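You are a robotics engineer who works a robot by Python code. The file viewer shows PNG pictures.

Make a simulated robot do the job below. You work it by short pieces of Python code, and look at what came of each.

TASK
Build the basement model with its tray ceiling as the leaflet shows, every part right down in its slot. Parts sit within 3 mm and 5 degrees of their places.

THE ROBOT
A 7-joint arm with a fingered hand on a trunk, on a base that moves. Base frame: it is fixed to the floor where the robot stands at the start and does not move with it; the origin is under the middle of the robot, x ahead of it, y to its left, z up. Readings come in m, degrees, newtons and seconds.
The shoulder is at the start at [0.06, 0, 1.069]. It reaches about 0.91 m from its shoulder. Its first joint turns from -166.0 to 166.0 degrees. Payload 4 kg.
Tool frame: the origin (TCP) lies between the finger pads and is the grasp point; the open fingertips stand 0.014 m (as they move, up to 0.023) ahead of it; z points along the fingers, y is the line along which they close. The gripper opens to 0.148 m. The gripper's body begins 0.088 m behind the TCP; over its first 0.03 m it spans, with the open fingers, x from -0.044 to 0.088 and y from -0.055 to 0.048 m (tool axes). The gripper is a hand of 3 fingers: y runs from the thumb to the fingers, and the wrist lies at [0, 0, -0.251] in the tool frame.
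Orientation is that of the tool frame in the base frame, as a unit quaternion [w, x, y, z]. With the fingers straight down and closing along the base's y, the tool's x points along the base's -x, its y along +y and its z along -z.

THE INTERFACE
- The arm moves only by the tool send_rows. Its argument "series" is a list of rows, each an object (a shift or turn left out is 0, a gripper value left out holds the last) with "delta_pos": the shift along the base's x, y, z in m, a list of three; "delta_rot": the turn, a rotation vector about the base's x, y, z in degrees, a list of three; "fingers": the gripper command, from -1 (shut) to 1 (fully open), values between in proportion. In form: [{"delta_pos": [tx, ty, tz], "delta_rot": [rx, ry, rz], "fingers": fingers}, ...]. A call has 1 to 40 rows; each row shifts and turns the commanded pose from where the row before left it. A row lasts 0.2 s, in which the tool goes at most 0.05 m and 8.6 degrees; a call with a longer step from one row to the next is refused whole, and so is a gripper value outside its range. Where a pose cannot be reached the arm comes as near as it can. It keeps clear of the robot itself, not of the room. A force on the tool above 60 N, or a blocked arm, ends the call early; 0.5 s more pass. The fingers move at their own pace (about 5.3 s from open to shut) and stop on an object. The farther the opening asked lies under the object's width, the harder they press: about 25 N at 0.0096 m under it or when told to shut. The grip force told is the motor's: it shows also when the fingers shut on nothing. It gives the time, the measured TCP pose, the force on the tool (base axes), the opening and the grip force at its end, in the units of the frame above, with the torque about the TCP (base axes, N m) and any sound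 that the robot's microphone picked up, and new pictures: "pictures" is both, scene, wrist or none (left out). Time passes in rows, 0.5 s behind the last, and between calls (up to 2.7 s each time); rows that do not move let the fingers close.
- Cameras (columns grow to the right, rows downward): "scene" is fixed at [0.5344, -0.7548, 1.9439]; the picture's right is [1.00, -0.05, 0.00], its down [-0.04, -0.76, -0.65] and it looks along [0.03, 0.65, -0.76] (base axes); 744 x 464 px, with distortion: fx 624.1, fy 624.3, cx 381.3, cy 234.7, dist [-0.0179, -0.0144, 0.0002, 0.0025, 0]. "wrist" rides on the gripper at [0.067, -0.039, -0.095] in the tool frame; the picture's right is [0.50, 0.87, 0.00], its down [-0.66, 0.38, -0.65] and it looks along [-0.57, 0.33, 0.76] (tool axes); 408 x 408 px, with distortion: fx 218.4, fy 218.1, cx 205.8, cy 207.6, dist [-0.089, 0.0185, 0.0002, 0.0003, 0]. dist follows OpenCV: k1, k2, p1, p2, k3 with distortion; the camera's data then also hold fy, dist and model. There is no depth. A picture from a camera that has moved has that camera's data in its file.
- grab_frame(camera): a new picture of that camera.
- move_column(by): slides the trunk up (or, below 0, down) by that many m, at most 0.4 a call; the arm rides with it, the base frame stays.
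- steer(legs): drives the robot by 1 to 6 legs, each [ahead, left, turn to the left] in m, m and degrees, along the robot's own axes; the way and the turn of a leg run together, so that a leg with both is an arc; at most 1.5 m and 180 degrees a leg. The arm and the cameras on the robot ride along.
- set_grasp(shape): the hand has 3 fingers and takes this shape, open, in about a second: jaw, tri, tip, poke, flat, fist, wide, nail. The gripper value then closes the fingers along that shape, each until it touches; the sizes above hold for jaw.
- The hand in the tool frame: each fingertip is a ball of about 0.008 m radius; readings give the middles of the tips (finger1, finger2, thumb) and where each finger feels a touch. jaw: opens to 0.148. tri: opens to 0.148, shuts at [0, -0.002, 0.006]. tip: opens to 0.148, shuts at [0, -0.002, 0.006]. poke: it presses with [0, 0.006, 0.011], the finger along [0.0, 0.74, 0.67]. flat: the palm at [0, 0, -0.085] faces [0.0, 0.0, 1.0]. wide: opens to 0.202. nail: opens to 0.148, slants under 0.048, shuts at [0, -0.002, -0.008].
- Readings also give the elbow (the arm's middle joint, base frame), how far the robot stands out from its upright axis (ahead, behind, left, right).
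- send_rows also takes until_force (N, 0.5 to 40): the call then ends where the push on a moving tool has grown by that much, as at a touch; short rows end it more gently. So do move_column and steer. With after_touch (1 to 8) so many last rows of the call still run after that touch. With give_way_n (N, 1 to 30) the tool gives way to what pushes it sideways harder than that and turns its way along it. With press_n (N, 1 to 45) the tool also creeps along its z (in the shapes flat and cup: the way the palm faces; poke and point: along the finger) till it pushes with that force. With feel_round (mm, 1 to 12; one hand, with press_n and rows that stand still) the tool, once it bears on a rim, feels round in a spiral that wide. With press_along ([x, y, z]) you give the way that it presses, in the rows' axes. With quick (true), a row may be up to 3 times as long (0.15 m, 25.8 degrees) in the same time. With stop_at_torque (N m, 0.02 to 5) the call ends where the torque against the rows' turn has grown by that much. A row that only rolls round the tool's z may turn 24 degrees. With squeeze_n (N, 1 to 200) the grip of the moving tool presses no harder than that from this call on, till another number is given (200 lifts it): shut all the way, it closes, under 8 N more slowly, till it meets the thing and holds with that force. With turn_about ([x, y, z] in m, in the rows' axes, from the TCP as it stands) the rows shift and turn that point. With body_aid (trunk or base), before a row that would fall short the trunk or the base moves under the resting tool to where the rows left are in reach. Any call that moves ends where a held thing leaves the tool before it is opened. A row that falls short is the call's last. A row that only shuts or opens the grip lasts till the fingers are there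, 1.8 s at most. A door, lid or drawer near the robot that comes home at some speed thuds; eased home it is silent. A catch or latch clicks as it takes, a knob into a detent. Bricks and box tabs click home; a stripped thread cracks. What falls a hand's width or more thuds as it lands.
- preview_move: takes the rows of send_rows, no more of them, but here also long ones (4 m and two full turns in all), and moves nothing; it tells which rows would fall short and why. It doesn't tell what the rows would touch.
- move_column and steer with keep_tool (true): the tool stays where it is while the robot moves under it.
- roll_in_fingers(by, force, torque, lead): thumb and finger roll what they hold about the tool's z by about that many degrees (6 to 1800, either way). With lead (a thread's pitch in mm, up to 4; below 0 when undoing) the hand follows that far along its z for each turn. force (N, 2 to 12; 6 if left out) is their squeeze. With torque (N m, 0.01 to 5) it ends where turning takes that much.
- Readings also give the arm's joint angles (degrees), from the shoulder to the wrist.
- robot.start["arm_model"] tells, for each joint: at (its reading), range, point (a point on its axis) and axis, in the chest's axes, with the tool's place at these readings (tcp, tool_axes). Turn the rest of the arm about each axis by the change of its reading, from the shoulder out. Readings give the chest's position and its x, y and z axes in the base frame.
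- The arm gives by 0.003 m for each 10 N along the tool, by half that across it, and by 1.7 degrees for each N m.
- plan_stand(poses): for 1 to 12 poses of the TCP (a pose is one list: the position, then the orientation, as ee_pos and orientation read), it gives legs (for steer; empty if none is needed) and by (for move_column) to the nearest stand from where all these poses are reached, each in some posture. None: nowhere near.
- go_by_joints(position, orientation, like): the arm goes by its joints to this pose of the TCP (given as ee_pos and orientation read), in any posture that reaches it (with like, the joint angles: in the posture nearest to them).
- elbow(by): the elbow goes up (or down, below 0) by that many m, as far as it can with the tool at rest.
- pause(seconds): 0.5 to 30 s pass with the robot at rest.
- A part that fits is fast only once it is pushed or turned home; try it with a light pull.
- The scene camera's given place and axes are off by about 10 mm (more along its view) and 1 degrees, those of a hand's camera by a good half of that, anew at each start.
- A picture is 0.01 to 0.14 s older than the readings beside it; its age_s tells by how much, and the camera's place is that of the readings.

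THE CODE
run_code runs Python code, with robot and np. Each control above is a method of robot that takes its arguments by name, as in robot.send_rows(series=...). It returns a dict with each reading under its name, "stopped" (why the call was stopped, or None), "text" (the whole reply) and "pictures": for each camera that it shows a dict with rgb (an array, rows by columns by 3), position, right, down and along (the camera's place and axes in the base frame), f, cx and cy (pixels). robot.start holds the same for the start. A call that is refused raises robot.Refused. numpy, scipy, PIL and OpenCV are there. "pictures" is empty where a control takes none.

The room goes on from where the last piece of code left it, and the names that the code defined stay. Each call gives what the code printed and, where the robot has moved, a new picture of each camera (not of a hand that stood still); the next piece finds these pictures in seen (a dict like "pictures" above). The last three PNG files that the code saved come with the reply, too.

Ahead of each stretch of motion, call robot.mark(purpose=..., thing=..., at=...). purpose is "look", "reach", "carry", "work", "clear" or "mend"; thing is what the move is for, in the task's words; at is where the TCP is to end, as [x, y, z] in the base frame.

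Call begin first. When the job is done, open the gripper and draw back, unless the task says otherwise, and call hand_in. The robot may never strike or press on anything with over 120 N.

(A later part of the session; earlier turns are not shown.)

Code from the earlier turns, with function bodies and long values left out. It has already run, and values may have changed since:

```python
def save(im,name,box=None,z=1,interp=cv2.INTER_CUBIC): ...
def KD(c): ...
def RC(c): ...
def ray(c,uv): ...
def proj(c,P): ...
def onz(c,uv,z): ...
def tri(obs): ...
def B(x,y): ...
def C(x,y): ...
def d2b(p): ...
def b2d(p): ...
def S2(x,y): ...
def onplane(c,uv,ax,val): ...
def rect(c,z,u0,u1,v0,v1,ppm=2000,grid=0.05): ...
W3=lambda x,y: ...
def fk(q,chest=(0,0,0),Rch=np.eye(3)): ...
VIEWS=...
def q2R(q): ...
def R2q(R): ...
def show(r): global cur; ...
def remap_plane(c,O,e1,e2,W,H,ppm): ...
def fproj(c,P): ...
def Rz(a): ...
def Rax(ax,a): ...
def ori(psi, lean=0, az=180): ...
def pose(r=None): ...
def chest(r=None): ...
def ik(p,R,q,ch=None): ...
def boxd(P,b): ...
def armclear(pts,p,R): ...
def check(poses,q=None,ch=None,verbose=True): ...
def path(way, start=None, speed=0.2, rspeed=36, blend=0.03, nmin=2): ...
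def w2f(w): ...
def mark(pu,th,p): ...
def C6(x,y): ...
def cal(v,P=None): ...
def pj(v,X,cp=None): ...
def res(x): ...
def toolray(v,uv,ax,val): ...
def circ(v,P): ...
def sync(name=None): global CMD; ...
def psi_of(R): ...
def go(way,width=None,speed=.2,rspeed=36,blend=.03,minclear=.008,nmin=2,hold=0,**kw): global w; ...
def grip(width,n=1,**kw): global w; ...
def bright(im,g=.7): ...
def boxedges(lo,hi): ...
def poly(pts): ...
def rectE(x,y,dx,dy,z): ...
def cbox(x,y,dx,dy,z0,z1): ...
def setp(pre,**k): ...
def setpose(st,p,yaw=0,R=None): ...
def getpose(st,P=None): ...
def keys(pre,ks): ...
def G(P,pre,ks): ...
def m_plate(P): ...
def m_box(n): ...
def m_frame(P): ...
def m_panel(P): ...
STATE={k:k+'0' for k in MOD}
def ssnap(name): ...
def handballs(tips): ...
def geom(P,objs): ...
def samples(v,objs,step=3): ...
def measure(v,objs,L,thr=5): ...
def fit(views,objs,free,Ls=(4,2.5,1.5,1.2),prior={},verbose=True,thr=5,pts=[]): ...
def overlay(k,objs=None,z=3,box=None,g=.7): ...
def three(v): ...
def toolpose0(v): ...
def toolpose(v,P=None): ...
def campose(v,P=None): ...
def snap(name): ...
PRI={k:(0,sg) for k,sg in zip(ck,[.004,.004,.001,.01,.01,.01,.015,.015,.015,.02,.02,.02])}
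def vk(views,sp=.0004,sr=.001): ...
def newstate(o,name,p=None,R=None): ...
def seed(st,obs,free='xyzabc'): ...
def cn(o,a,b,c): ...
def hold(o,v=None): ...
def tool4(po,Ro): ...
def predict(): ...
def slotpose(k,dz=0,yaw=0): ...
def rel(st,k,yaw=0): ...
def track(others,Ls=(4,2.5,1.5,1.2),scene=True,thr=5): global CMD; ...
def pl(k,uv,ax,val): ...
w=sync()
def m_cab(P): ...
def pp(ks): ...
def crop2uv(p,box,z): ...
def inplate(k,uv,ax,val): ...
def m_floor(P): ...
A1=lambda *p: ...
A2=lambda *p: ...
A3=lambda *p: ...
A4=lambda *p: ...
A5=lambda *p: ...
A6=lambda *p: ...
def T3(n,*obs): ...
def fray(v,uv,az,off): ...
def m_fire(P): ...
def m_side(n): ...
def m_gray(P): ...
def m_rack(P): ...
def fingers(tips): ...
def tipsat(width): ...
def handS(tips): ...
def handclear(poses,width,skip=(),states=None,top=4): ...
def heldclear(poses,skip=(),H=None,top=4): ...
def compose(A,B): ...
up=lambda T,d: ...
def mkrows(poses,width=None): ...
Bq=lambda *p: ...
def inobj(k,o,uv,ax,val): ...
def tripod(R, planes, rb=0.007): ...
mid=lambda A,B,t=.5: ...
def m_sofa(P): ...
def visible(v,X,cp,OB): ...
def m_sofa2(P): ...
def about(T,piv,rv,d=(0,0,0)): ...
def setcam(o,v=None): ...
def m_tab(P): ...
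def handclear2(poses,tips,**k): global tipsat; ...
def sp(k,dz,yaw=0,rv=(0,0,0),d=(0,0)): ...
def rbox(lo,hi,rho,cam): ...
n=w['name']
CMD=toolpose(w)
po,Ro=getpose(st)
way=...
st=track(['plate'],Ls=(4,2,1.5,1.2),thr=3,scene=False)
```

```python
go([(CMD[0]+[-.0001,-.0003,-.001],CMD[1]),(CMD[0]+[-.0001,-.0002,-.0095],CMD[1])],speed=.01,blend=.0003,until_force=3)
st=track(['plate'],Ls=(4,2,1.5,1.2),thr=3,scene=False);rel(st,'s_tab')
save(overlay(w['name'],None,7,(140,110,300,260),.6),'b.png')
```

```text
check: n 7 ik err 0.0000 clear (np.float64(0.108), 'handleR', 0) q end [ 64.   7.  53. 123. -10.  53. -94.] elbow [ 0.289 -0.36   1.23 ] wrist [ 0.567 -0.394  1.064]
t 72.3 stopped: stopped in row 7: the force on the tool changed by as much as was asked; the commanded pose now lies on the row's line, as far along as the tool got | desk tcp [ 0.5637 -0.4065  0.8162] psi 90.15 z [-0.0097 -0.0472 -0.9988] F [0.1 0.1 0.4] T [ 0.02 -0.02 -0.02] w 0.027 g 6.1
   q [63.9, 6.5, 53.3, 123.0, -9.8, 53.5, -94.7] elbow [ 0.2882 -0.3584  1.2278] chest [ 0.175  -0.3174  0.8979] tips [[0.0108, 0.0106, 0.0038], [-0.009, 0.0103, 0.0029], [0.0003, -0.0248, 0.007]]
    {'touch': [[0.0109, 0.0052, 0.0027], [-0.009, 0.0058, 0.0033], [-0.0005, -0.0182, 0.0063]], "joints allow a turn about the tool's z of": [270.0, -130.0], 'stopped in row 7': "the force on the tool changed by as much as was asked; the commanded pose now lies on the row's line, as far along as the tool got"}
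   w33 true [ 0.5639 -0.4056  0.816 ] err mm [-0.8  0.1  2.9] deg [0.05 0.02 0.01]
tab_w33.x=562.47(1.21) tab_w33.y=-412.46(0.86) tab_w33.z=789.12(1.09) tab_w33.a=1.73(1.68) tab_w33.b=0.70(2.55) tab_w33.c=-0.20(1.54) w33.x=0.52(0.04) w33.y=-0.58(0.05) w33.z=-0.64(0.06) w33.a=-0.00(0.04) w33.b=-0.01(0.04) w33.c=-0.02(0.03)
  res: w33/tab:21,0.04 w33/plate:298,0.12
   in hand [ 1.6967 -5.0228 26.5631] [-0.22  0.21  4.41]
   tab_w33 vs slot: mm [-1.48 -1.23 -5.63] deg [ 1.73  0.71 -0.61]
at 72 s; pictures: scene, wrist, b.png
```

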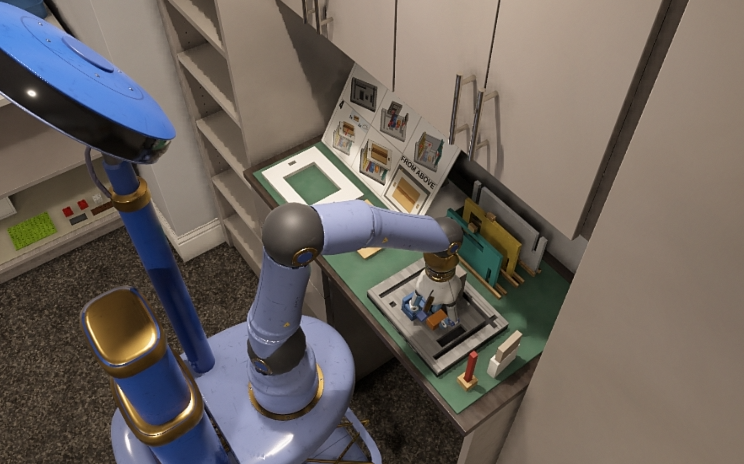

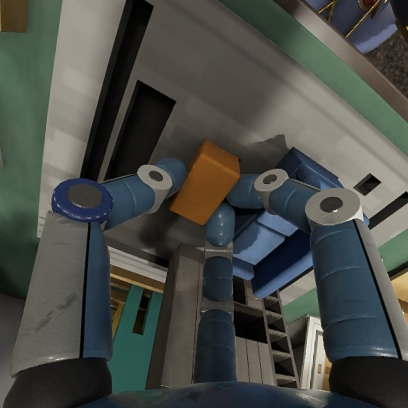

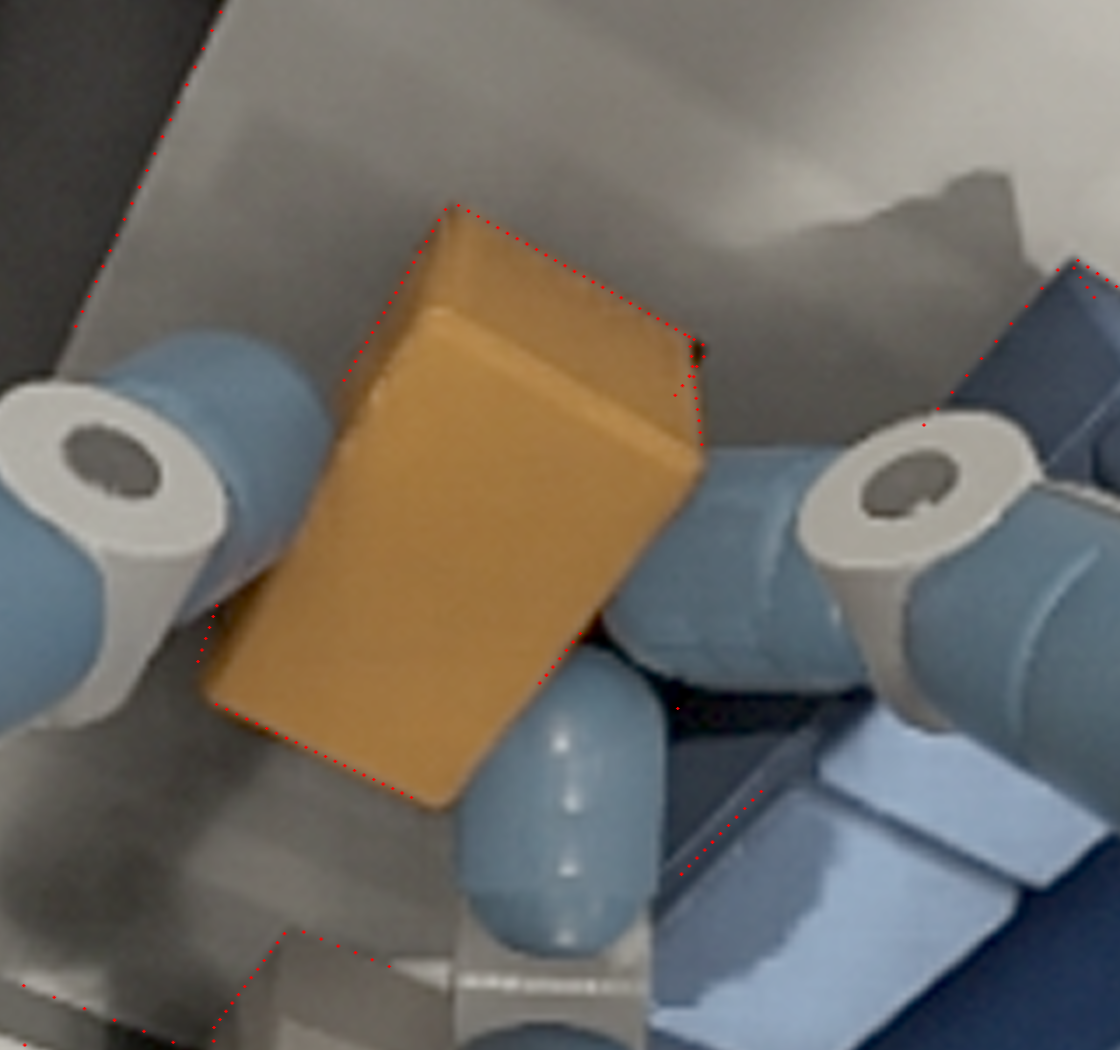

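```python
mark('clear','coffee table',CMD[0]+[0,0,.04])
newstate('tab','tabF',*slotpose('s_tab',-.01))
grip(.037,n=0)
n=w['name'];setcam('tab');fit([n],['tab','plate'],keys('tabF','z')+vk([n]),Ls=(4,2,1.5,1.2),prior=PRI,thr=3);rel('tabF','s_tab')
save(overlay(n,None,7,(140,110,300,260),.6),'b.png')
```

```text
t 73.6 stopped: None | desk tcp [ 0.5637 -0.4064  0.8161] psi 90.01 z [-0.0111 -0.0446 -0.9989] F [-0.7 -1.   0.9] T [-0.01  0.03  0.02] w 0.0368 g 0.0
   q [63.9, 6.5, 53.3, 123.0, -9.8, 53.5, -94.7] elbow [ 0.2858 -0.3587  1.23  ] chest [ 0.1751 -0.3174  0.8979] tips [[0.0169, 0.015, 0.0026], [-0.0153, 0.015, 0.0028], [-0.0001, -0.0286, 0.0072]]
    {'mean force': [0.48, -0.57, 1.1], 'touch': [[0.0367, 0.033, -0.0186], None, None], "joints allow a turn about the tool's z of": [270.0, -130.0]}
   w34 true [ 0.5639 -0.4056  0.8159]
tabF.z=785.51(0.18) w34.x=0.48(0.04) w34.y=-0.52(0.05) w34.z=-0.70(0.07) w34.a=-0.03(0.04) w34.b=-0.00(0.04) w34.c=0.01(0.03)
  res: w34/tab:26,0.09 w34/plate:279,0.11
   tabF vs slot: mm [ 0.    0.   -9.24] deg [0. 0. 0.]
at 74 s; pictures: scene, wrist, b.png
```

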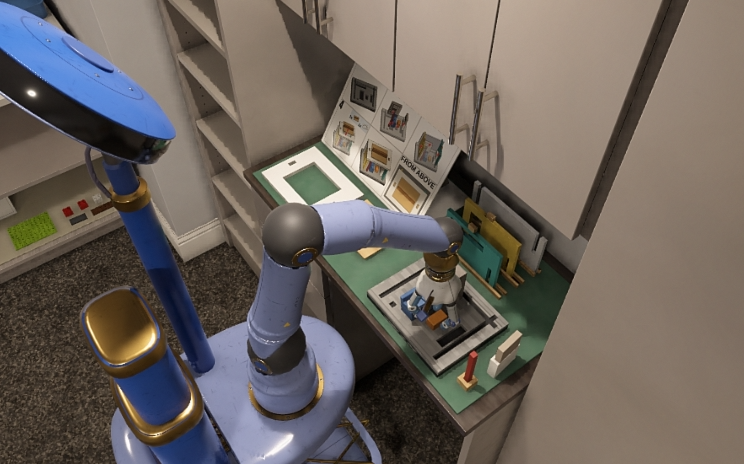

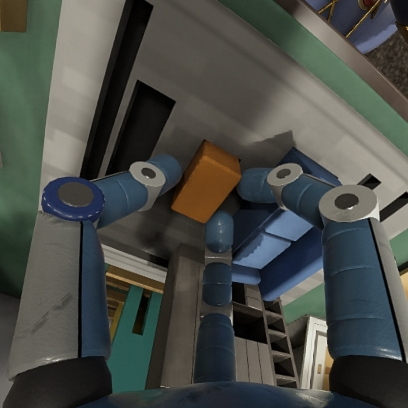

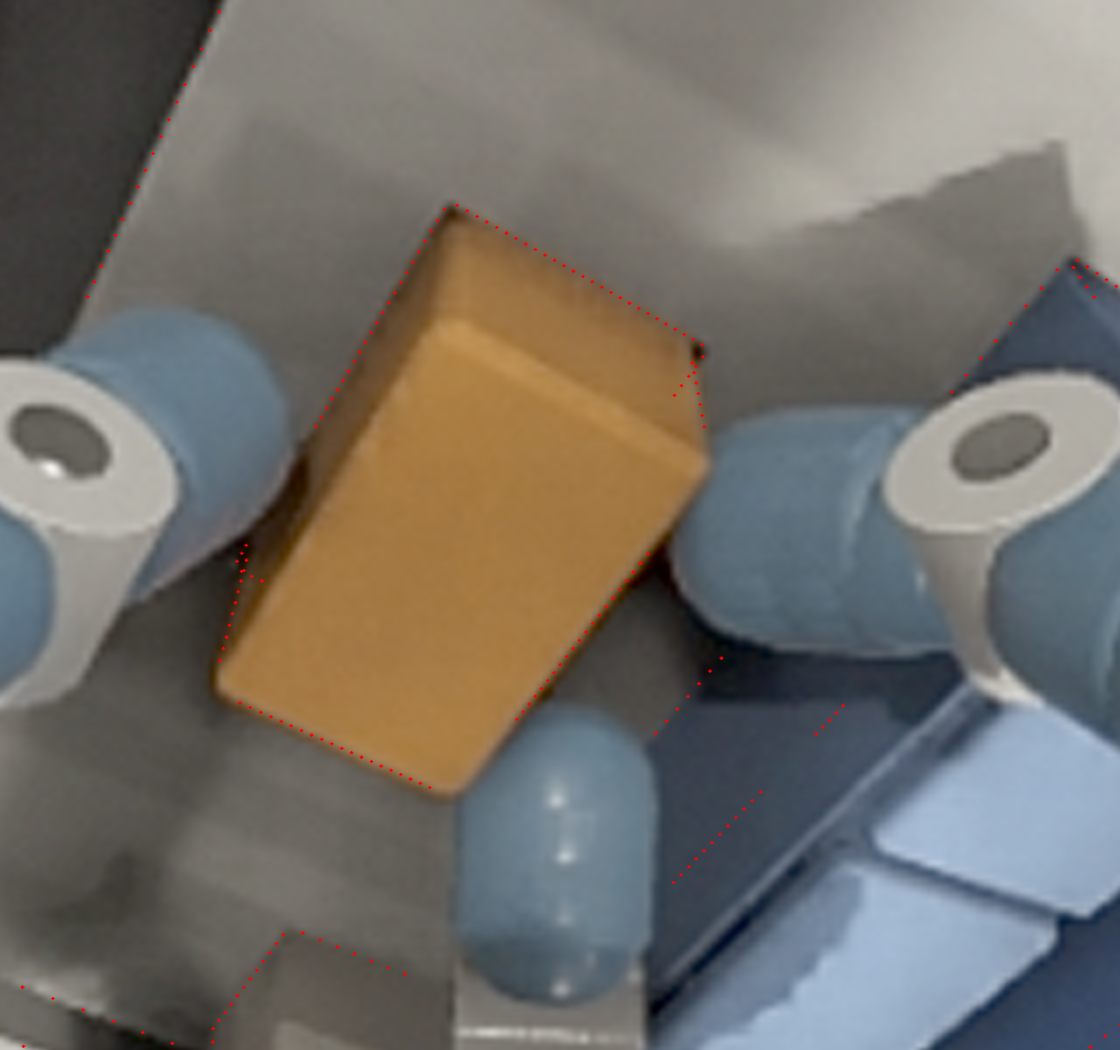

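```python
ssnap('s'+n)
save(np.hstack([bright(VIEWS[k]['rgb'],.7)[270:345,390:470] for k in('sw30','s'+n)]),'a.png',None,9)
save(np.hstack([bright(VIEWS[k]['rgb'],.6)[130:330,200:360] for k in('w33',n)]),'b.png',None,4.5)
```

```text
at 74 s; pictures: a.png, b.png
```

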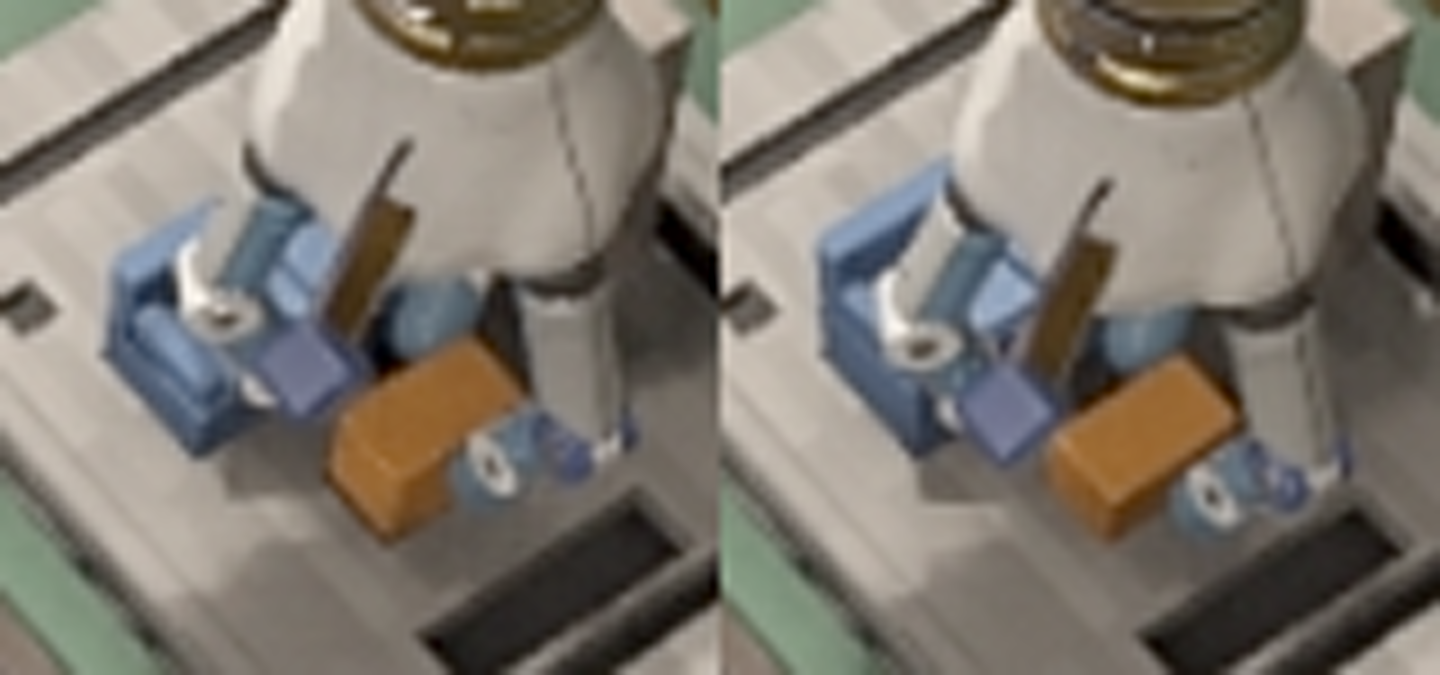

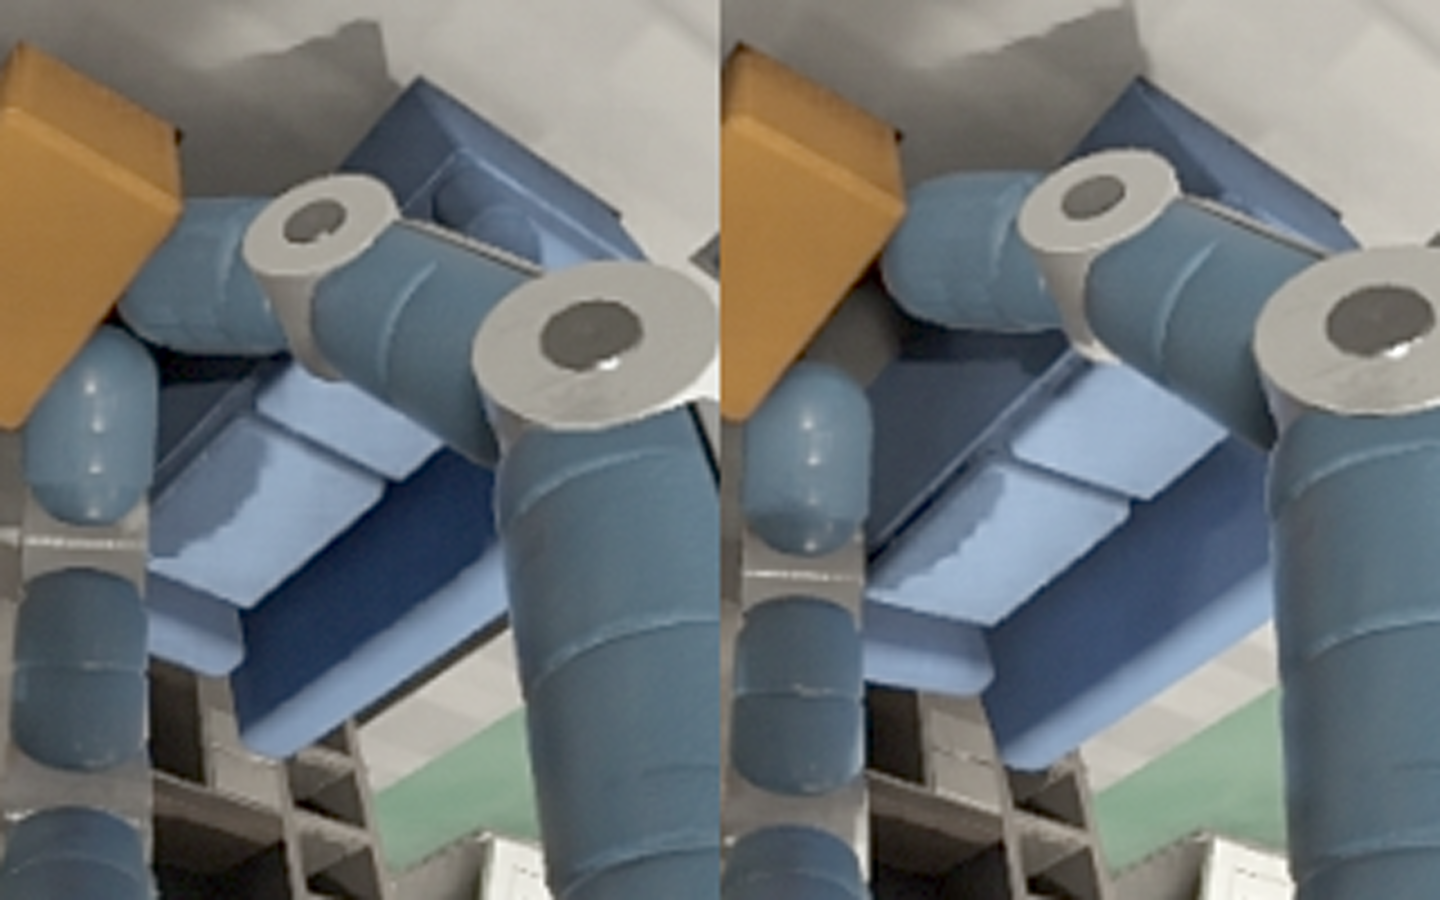

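```python
CMD=toolpose(w)
go([(CMD[0]+[0,-.001,.012],CMD[1]),(CMD[0]+[-.003,-.003,.04],CMD[1])],speed=.05,blend=.003)
n=w['name'];ssnap('s'+n)
save(overlay(n,None,4,(90,60,380,340),.6),'a.png');save(overlay('s'+n,None,10,(385,265,475,350)),'b.png')
```

```text
check: n 6 ik err 0.0000 clear (np.float64(0.083), 'cupboard', 5) q end [  67.    1.   53.  119.   -4.   60. -101.] elbow [ 0.273 -0.33   1.234] wrist [ 0.564 -0.398  1.106]
t 75.5 stopped: None | desk tcp [ 0.5603 -0.4098  0.8567] psi 90.00 z [-0.0079 -0.0477 -0.9988] F [-0.3 -0.9  0.9] T [ 0.04  0.01 -0.03] w 0.0389 g 0.0
   q [66.0, 0.3, 52.2, 119.5, -3.4, 60.2, -101.8] elbow [ 0.2705 -0.3259  1.2341] chest [ 0.175  -0.3174  0.898 ] tips [[0.0228, 0.013, 0.0061], [-0.0218, 0.0143, 0.0057], [0.0, -0.0274, 0.0061]]
    {"joints allow a turn about the tool's z of": [270.0, -70.0]}
   w35 true [ 0.5604 -0.4084  0.8566] err mm [-1.   0.7  1.4] deg [-0.07 -0.07 -0.01]
at 76 s; pictures: scene, wrist, a.png, b.png
```

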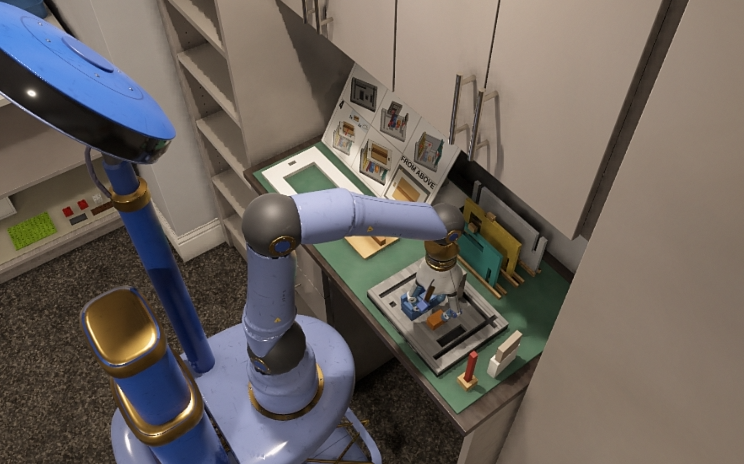

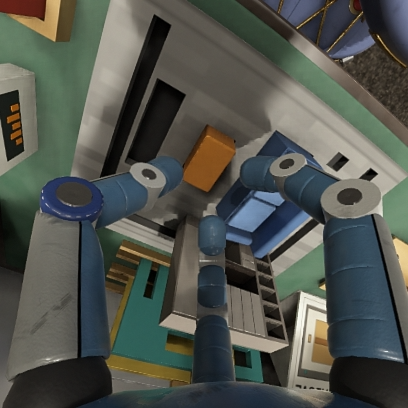

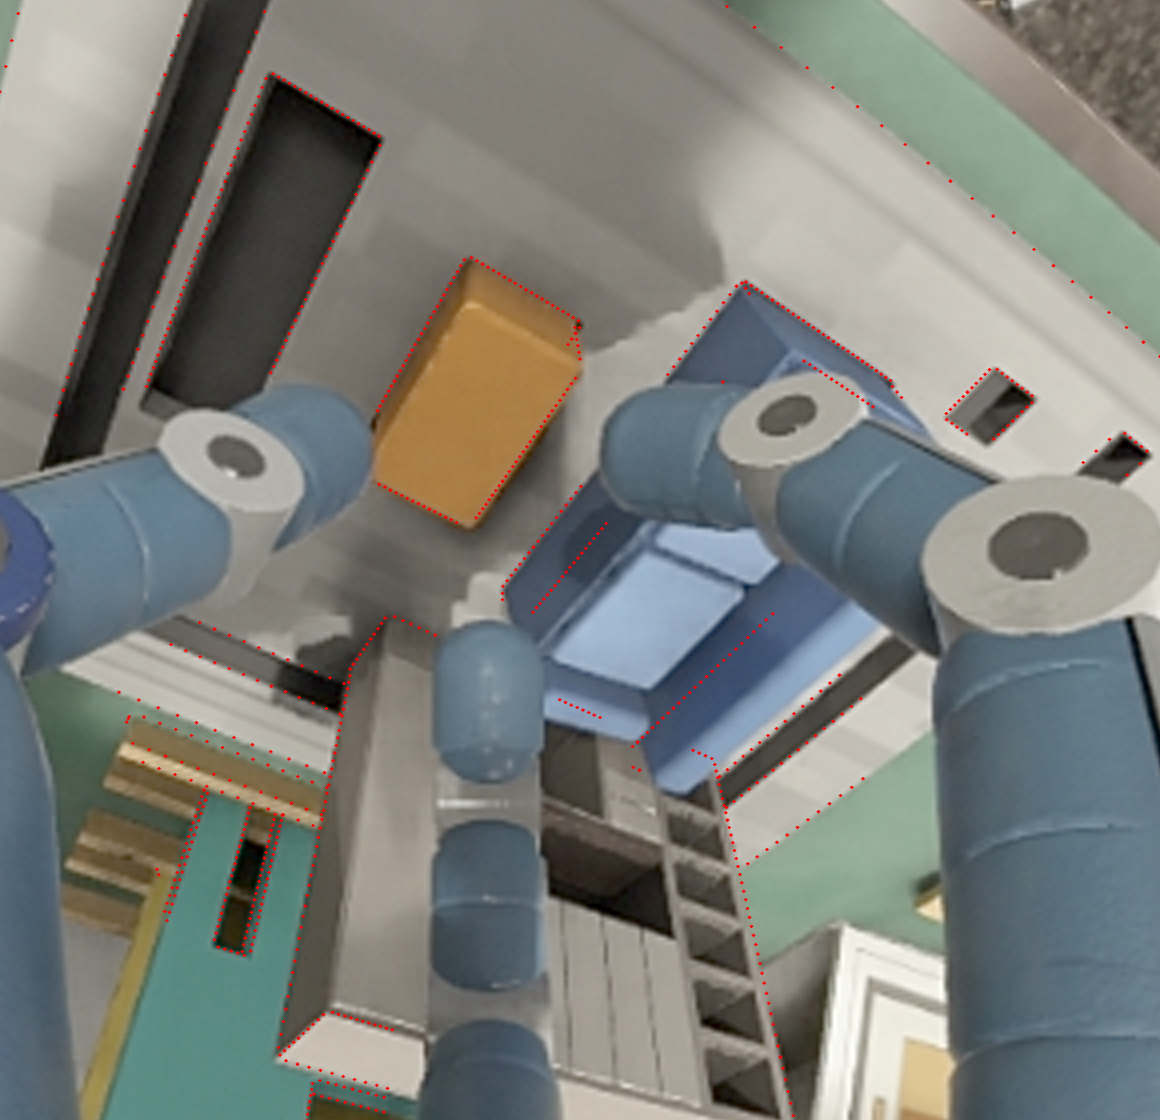

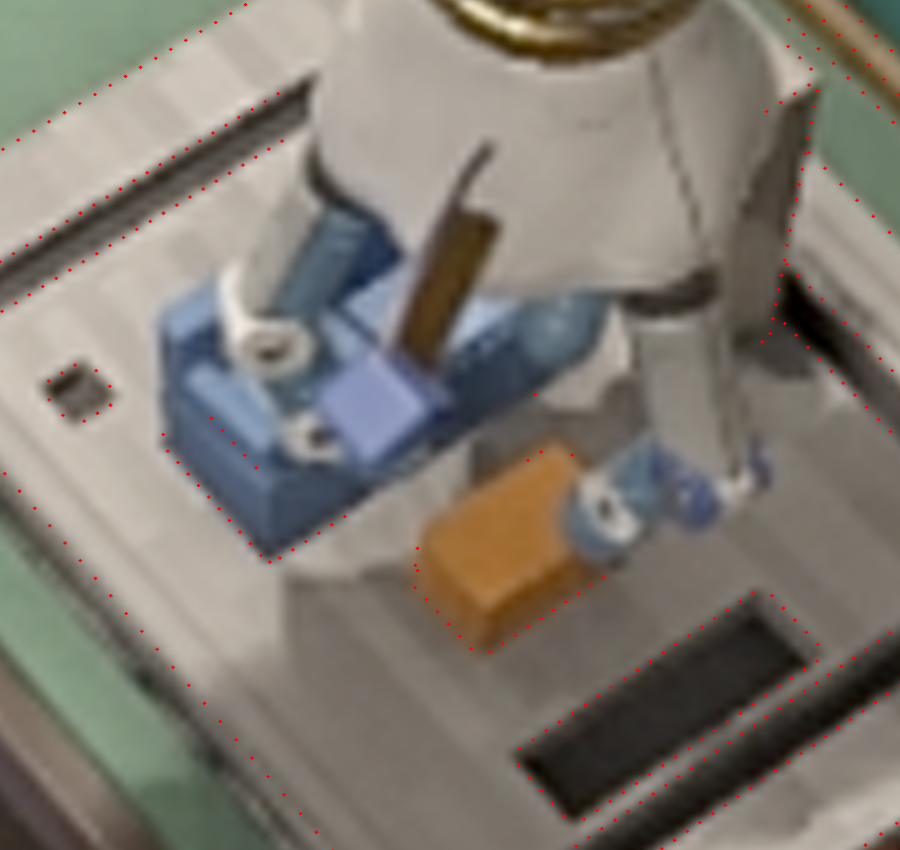

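```python
p0,Ra=slotpose('s_sofa',-.01,90);piv=p0+[0,.019,0]
newstate('sofa','sofaT',*about((p0,Ra),piv,[-10,0,0],[0,-.001,0]));w['st']['sofa']='sofaT';VIEWS['s'+n]['st']['sofa']='sofaT'
fit([n,'s'+n],['sofa','plate'],keys('sofaT','yza')+vk([n]),Ls=(4,3,2,1.2),prior=PRI,thr=3);rel('sofaT','s_sofa',90)
save(overlay(n,['sofa'],6,(190,110,350,280),.6),'a.png')
Tp=(np.array([.5636,-.3795,.829]),ori(90.4))
handclear([Tp],.028,states={'sofa':'sofaF'});handclear([up(Tp,.008)],.028)
```

```text
sofaT.y=-361.51(0.91) sofaT.z=789.40(0.45) sofaT.a=-13.30(1.27) w35.x=0.14(0.07) w35.y=-0.12(0.08) w35.z=-0.35(0.09) w35.a=-0.02(0.04) w35.b=-0.00(0.05) w35.c=0.03(0.03)
  res: w35/sofa:39,0.20 w35/plate:346,0.09 sw35/sofa:4,0.03 sw35/plate:214,0.08
   sofaT vs slot: mm [ 0.   -2.27 -5.35] deg [-13.3   0.   -0. ]
   hand clear mm [('sofa', (-0.1, 0, 23)), ('tab', (2.6, 0, 71)), ('cab', (7.6, 0, 31)), ('plate', (20.3, 0, 23))]
   hand clear mm [('sofa', (0.5, 0, 23)), ('cab', (7.6, 0, 31)), ('tab', (10.6, 0, 71)), ('plate', (28.3, 0, 23))]
at 76 s; pictures: a.png
```

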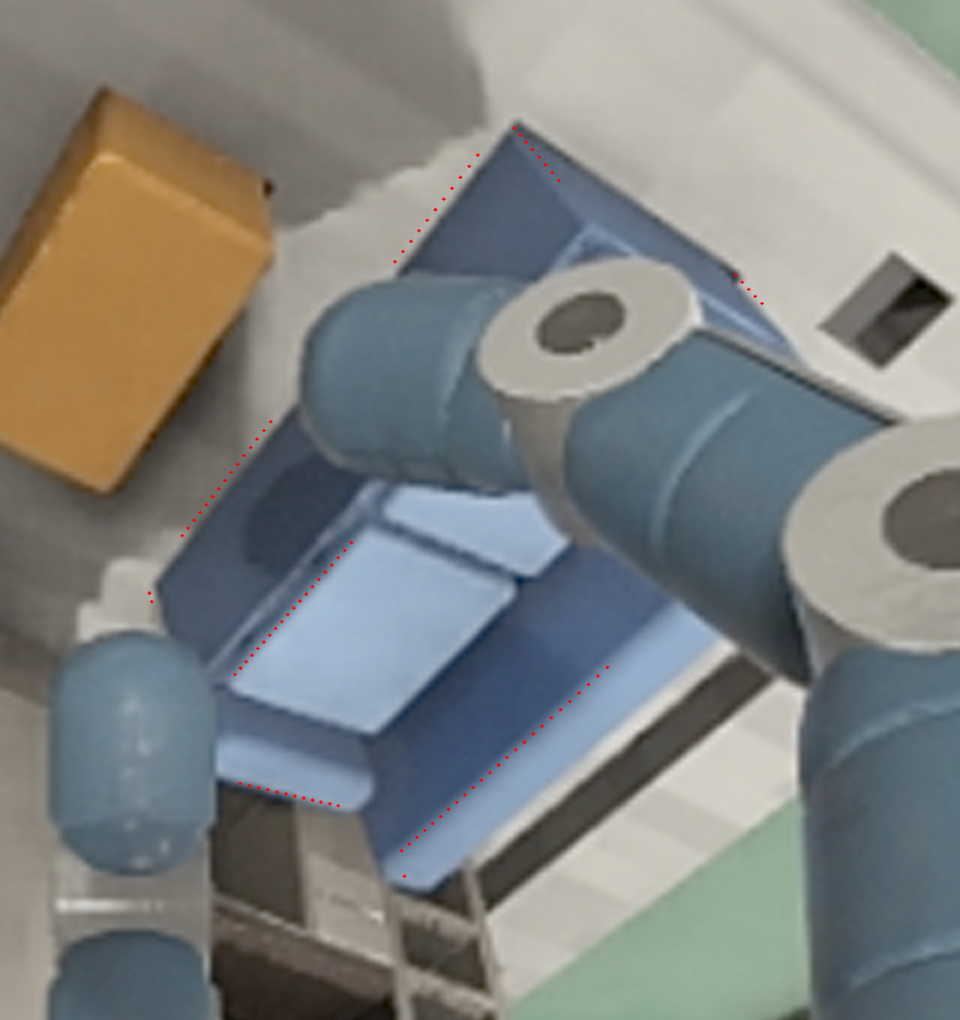

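```python
CMD=toolpose(w)
mark('mend','sofa',[.5636,-.381,.827])
go([([.5636,-.378,.845],ori(90.4))],width=.028,speed=.06)
go([([.5636,-.378,.836],ori(90.4)),([.5636,-.3815,.825],ori(90.4))],speed=.012,blend=.001,until_force=9)
STATE['sofa']='sofaF';n=w['name'];w['st']['sofa']='sofaF';ssnap('s'+n)
save(overlay(n,None,4,(90,60,380,340),.6),'a.png');save(overlay('s'+n,None,10,(385,265,475,350)),'b.png')
```

```text
check: n 5 ik err 0.0000 clear (np.float64(0.084), 'cupboard', 0) q end [  64.    1.   54.  121.   -1.   58. -100.] elbow [ 0.273 -0.328  1.234] wrist [ 0.564 -0.378  1.096]
t 77.0 stopped: None | desk tcp [ 0.5644 -0.3786  0.844 ] psi 90.46 z [-0.0019  0.0006 -1.    ] F [ 0.2 -0.6 -0.1] T [ 0.02  0.03 -0.03] w 0.0267 g 0.1
   q [63.6, 1.5, 53.5, 120.8, -1.4, 58.4, -99.4] elbow [ 0.2756 -0.3313  1.2313] chest [ 0.175  -0.3174  0.898 ] tips [[0.0192, 0.0115, 0.0062], [-0.0188, 0.011, 0.0057], [-0.0003, -0.0218, 0.0058]]
    {"joints allow a turn about the tool's z of": [270.0, -70.0]}
   w36 true [ 0.5649 -0.3782  0.8448] err mm [ 1.3 -0.2 -0.2] deg [ 0.05  0.1  -0.02]
check: n 10 ik err 0.0000 clear (np.float64(0.093), 'cupboard', 0) q end [ 63.   4.  53. 123.  -4.  55. -98.] elbow [ 0.281 -0.343  1.233] wrist [ 0.564 -0.382  1.076]
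t 79.6 stopped: stopped in row 10: the force on the tool changed by as much as was asked; the commanded pose now lies on the row's line, as far along as the tool got | desk tcp [ 0.5628 -0.3816  0.8284] psi 90.50 z [ 0.0008 -0.0044 -1.    ] F [0.5 1.3 2.5] T [-0.03  0.02  0.04] w 0.0276 g 0.0
   q [62.9, 3.1, 53.1, 122.8, -3.4, 55.3, -98.1] elbow [ 0.2804 -0.3381  1.2321] chest [ 0.175  -0.3173  0.8979] tips [[0.0192, 0.0115, 0.0062], [-0.0188, 0.011, 0.0057], [0.0009, -0.0211, 0.006]]
    {'touch': [None, None, [0.0, -0.0233, 0.0138]], "joints allow a turn about the tool's z of": [270.0, -140.0], 'stopped in row 10': "the force on the tool changed by as much as was asked; the commanded pose now lies on the row's line, as far along as the tool got"}
   w37 true [ 0.5638 -0.3812  0.8286] err mm [0.2 0.3 3.6] deg [-0.3  -0.03  0.08]
at 80 s; pictures: scene, wrist, a.png, b.png
```

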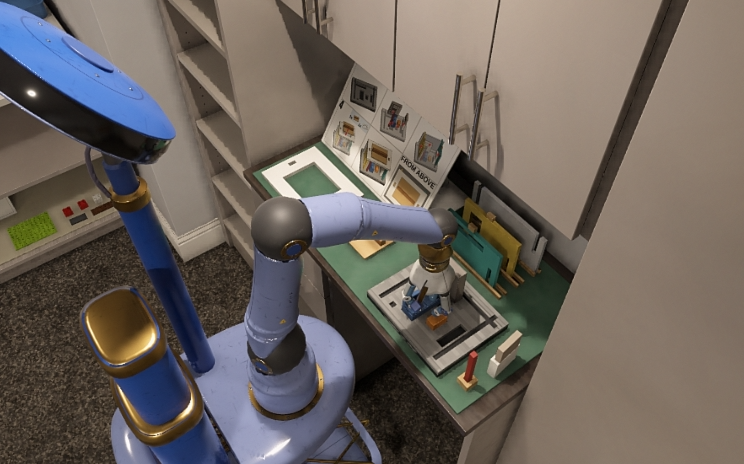

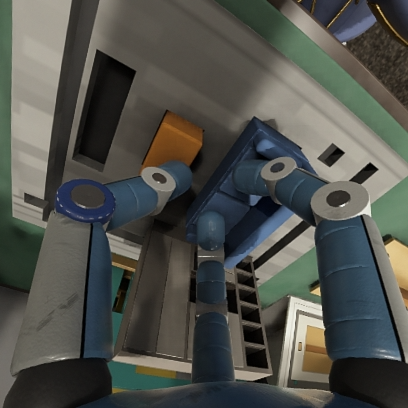

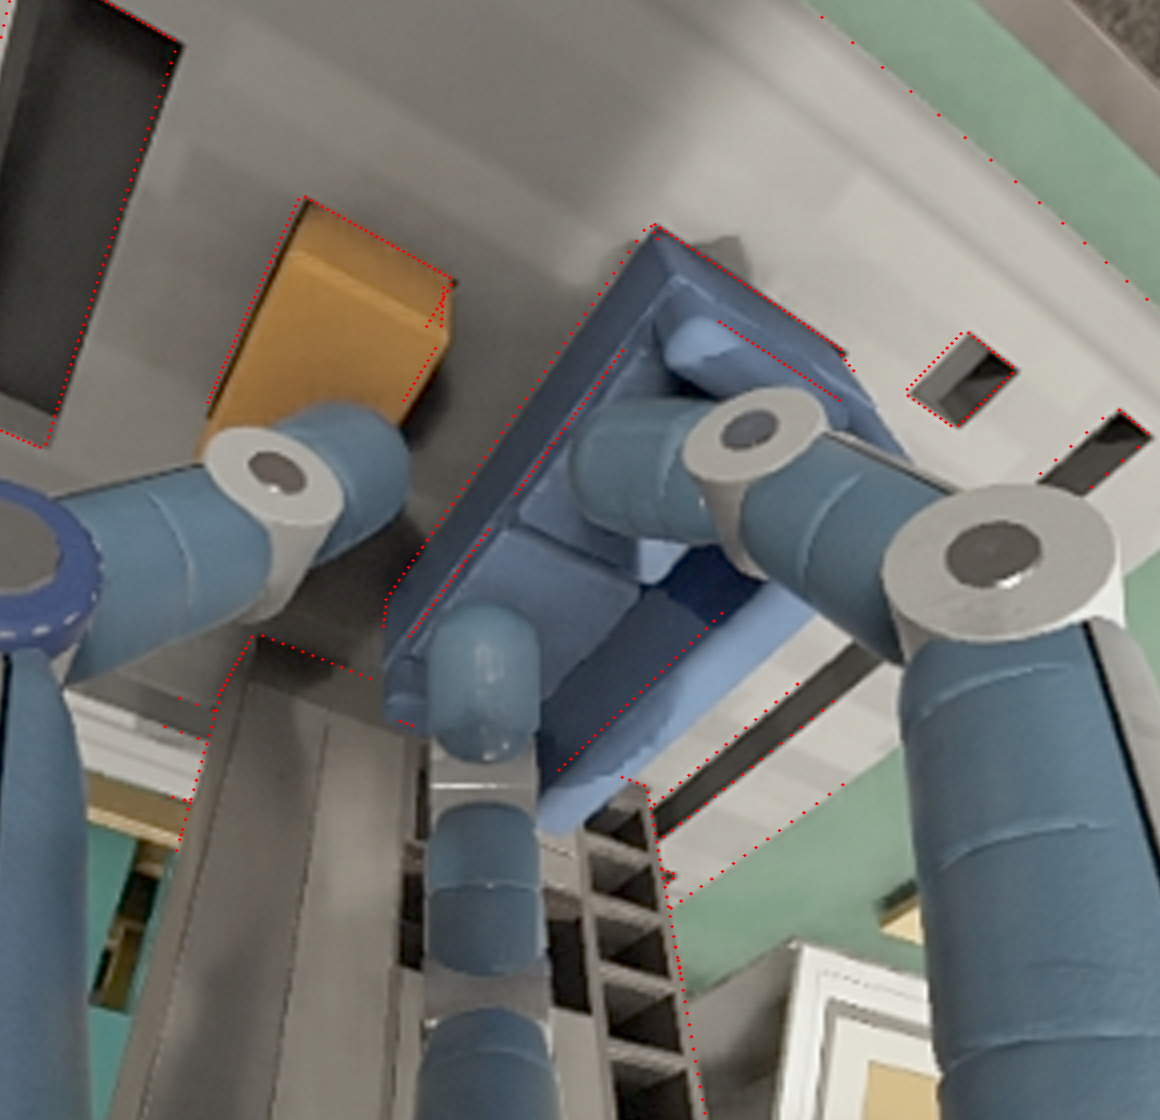

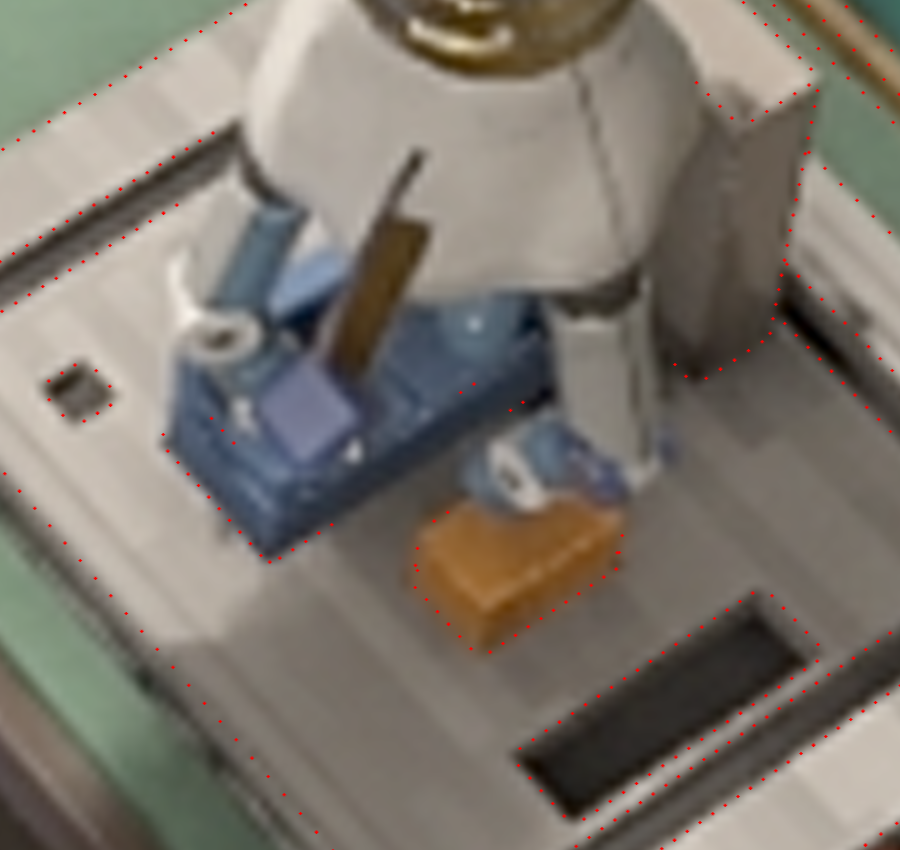

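```python
fit([n,'s'+n],['sofa','plate'],keys('sofaF','yza')+vk([n]),Ls=(3,2,1.2),prior=PRI,thr=3);rel('sofaF','s_sofa',90);setpose('sofaF',slotpose('s_sofa',-.01)[0],90.42)
CMD=toolpose(w);print(CMD[0])
pt=compose(getpose('post0'),(np.array([0,0,.075]),np.eye(3)))[0];Tg=(pt+[-.001,0,.006],ori(0.3))
way=[up(CMD,.035),([.545,-.46,.905],ori(45)),up(Tg,.062)]
ps=path(way,rspeed=40,blend=.015);handclear(ps[1:],.04,top=6);handclear([Tg],.04)
mark('reach','post',Tg[0])
go(way,width={3:.04},rspeed=40,blend=.015)
n=w['name'];ssnap('s'+n)
fit(['w1','w2','w30','w35',n,'s0'],['post','holder','plate'],keys('post0','xyabc')+keys('post','dx dy h')+keys('holder0','xyc')+keys('holder','dx dy h')+vk([n]),Ls=(3,2,1.5,1.2),prior=PRI)
save(overlay(n),'a.png')
```

```text
sofaF.y=-361.77(1.04) sofaF.z=790.77(0.73) sofaF.a=2.31(1.96) w37.x=0.21(0.05) w37.y=-0.80(0.06) w37.z=-0.00(0.06) w37.a=0.01(0.04) w37.b=-0.01(0.04) w37.c=0.02(0.03)
  res: w37/sofa:59,0.21 w37/plate:412,0.11 sw37/sofa:3,0.29 sw37/plate:207,0.08
   sofaF vs slot: mm [ 0.   -2.53 -3.97] deg [ 2.31  0.   -0.  ]
[ 0.564  -0.382   0.8286]
   hand clear mm [('cab', (10.4, 0, 34)), ('post', (13.3, 10, 47)), ('sofa', (25.7, 0, 23)), ('wallR', (33.4, 12)), ('tab', (39.6, 0, 71)), ('fire', (39.9, 10, 47))]
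   hand clear mm [('post', (11.5, 0, 47)), ('fire', (27.1, 0, 36)), ('wallR', (33.4, 0)), ('plate', (47.0, 0, 23))]
check: n 14 ik err 0.0001 clear (np.float64(0.045), 'wallR', 13) q end [ 77.   5.  41. 104.  -3.  72. -35.] elbow [ 0.271 -0.367  1.231] wrist [ 0.532 -0.551  1.165]
t 82.9 stopped: None | desk tcp [ 0.5316 -0.5493  0.9126] psi 0.13 z [ 0.0061  0.0056 -1.    ] F [-0.7 -0.9  0.3] T [ 0.01 -0.01 -0.01] w 0.0397 g 0.0
   q [72.9, 4.3, 36.2, 105.0, -2.4, 71.4, -35.8] elbow [ 0.274  -0.3629  1.2321] chest [ 0.175  -0.3174  0.898 ] tips [[0.0245, 0.0141, 0.006], [-0.0243, 0.0137, 0.0058], [0.0008, -0.028, 0.006]]
    {"joints allow a turn about the tool's z of": [210.0, -190.0]}
   w38 true [ 0.5314 -0.5491  0.913 ] err mm [-0.4  1.5 -1. ] deg [ 0.23 -0.29 -0.22]
post0.x=533.38(0.23) post0.y=-550.84(0.36) post0.a=-0.25(0.21) post0.b=-0.28(0.18) post0.c=0.79(1.05) post.dx=11.71(0.17) post.dy=11.56(0.17) post.h=119.10(0.32) holder0.x=533.09(0.11) holder0.y=-550.44(0.11) holder0.c=0.33(0.32) holder.dx=29.89(0.21) holder.dy=29.85(0.21) holder.h=17.72(0.17) w38.x=0.29(0.13) w38.y=-0.12(0.12) w38.z=-0.05(0.18) w38.a=-0.03(0.05) w38.b=-0.01(0.05) w38.c=0.06(0.04)
  res: w1/post:26,0.25 w1/holder:23,0.09 w1/plate:355,0.08 w2/post:46,0.11 w2/holder:33,0.14 w2/plate:432,0.08 w30/holder:33,0.09 w30/plate:320,0.10 w35/post:12,0.09 w35/holder:48,0.05 w35/plate:346,0.09 w38/post:65,0.15 w38/holder:31,0.08 w38/plate:287,0.05 s0/post:27,0.17 s0/holder:24,0.09 s0/plate:315,0.06
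at 83 s; pictures: scene, wrist, a.png
```

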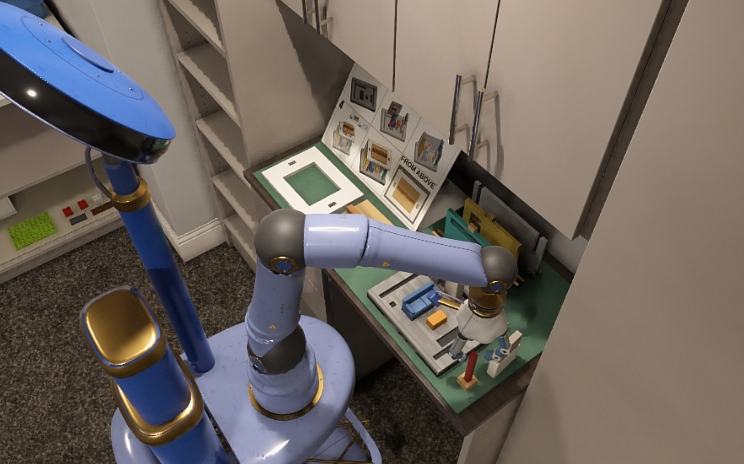

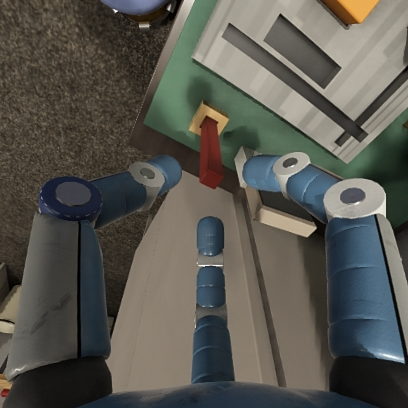

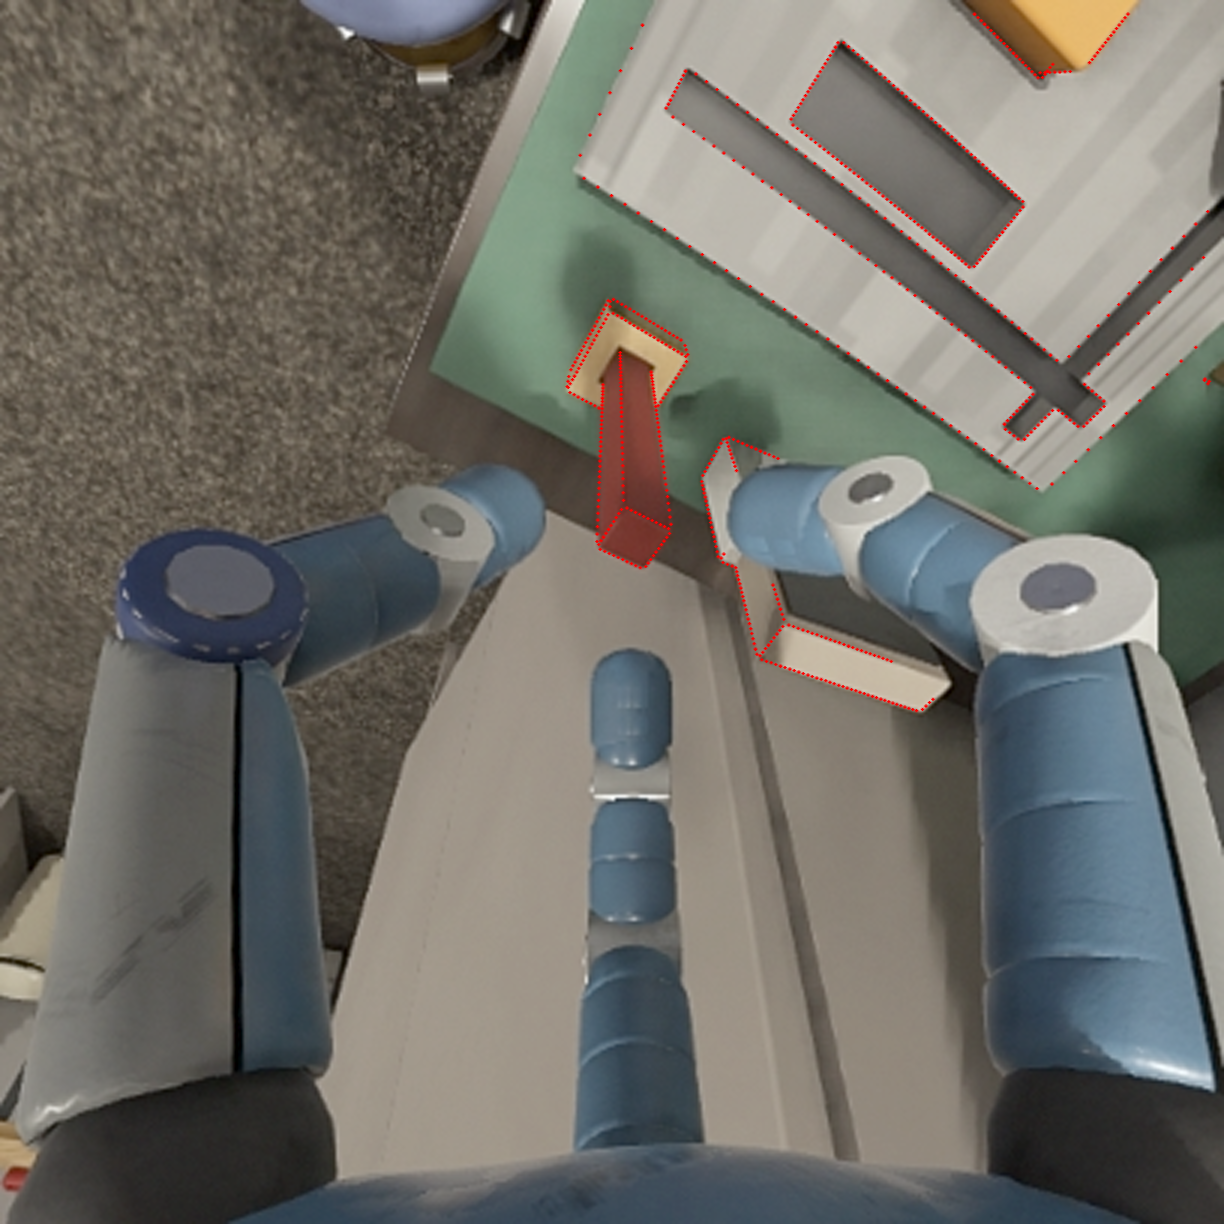

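```python
save(np.hstack([bright(VIEWS[k]['rgb'],.7)[278:335,395:452] for k in('sw30','sw35','sw38')]),'a.png',None,9)
save(overlay('sw38',None,16,(395,275,455,335)),'b.png')
fit(['sw38'],['sofa'],keys('sofaF','z'),Ls=(2,1.2),prior=PRI,thr=3);rel('sofaF','s_sofa',90);setpose('sofaF',slotpose('s_sofa',-.01)[0],90.42)
print('seam corner height: w37',inplate('w37',crop2uv((678,278),(90,60),4),0,-.067),'w33',inplate('w33',crop2uv((461,151),(200,130),4.5),0,-.067),'w26',inplate('w26',crop2uv((349,326),(165,115),7),1,.041))
print(inplate('w37',crop2uv((678,278),(90,60),4),1,.003),inplate('w33',crop2uv((461,151),(200,130),4.5),1,.003))
```

```text
sofaF.z=786.91(0.89)
  res: sw38/sofa:17,0.06
   sofaF vs slot: mm [ 0.    0.   -7.84] deg [ 0.  0. -0.]
seam corner height: w37 [-0.067   0.0018  0.0219] w33 [-0.067   0.0012  0.0215] w26 [-0.0664  0.041   0.0198]
[-0.0664  0.003   0.0188] [-0.0664  0.003   0.0187]
at 83 s; pictures: a.png, b.png
```

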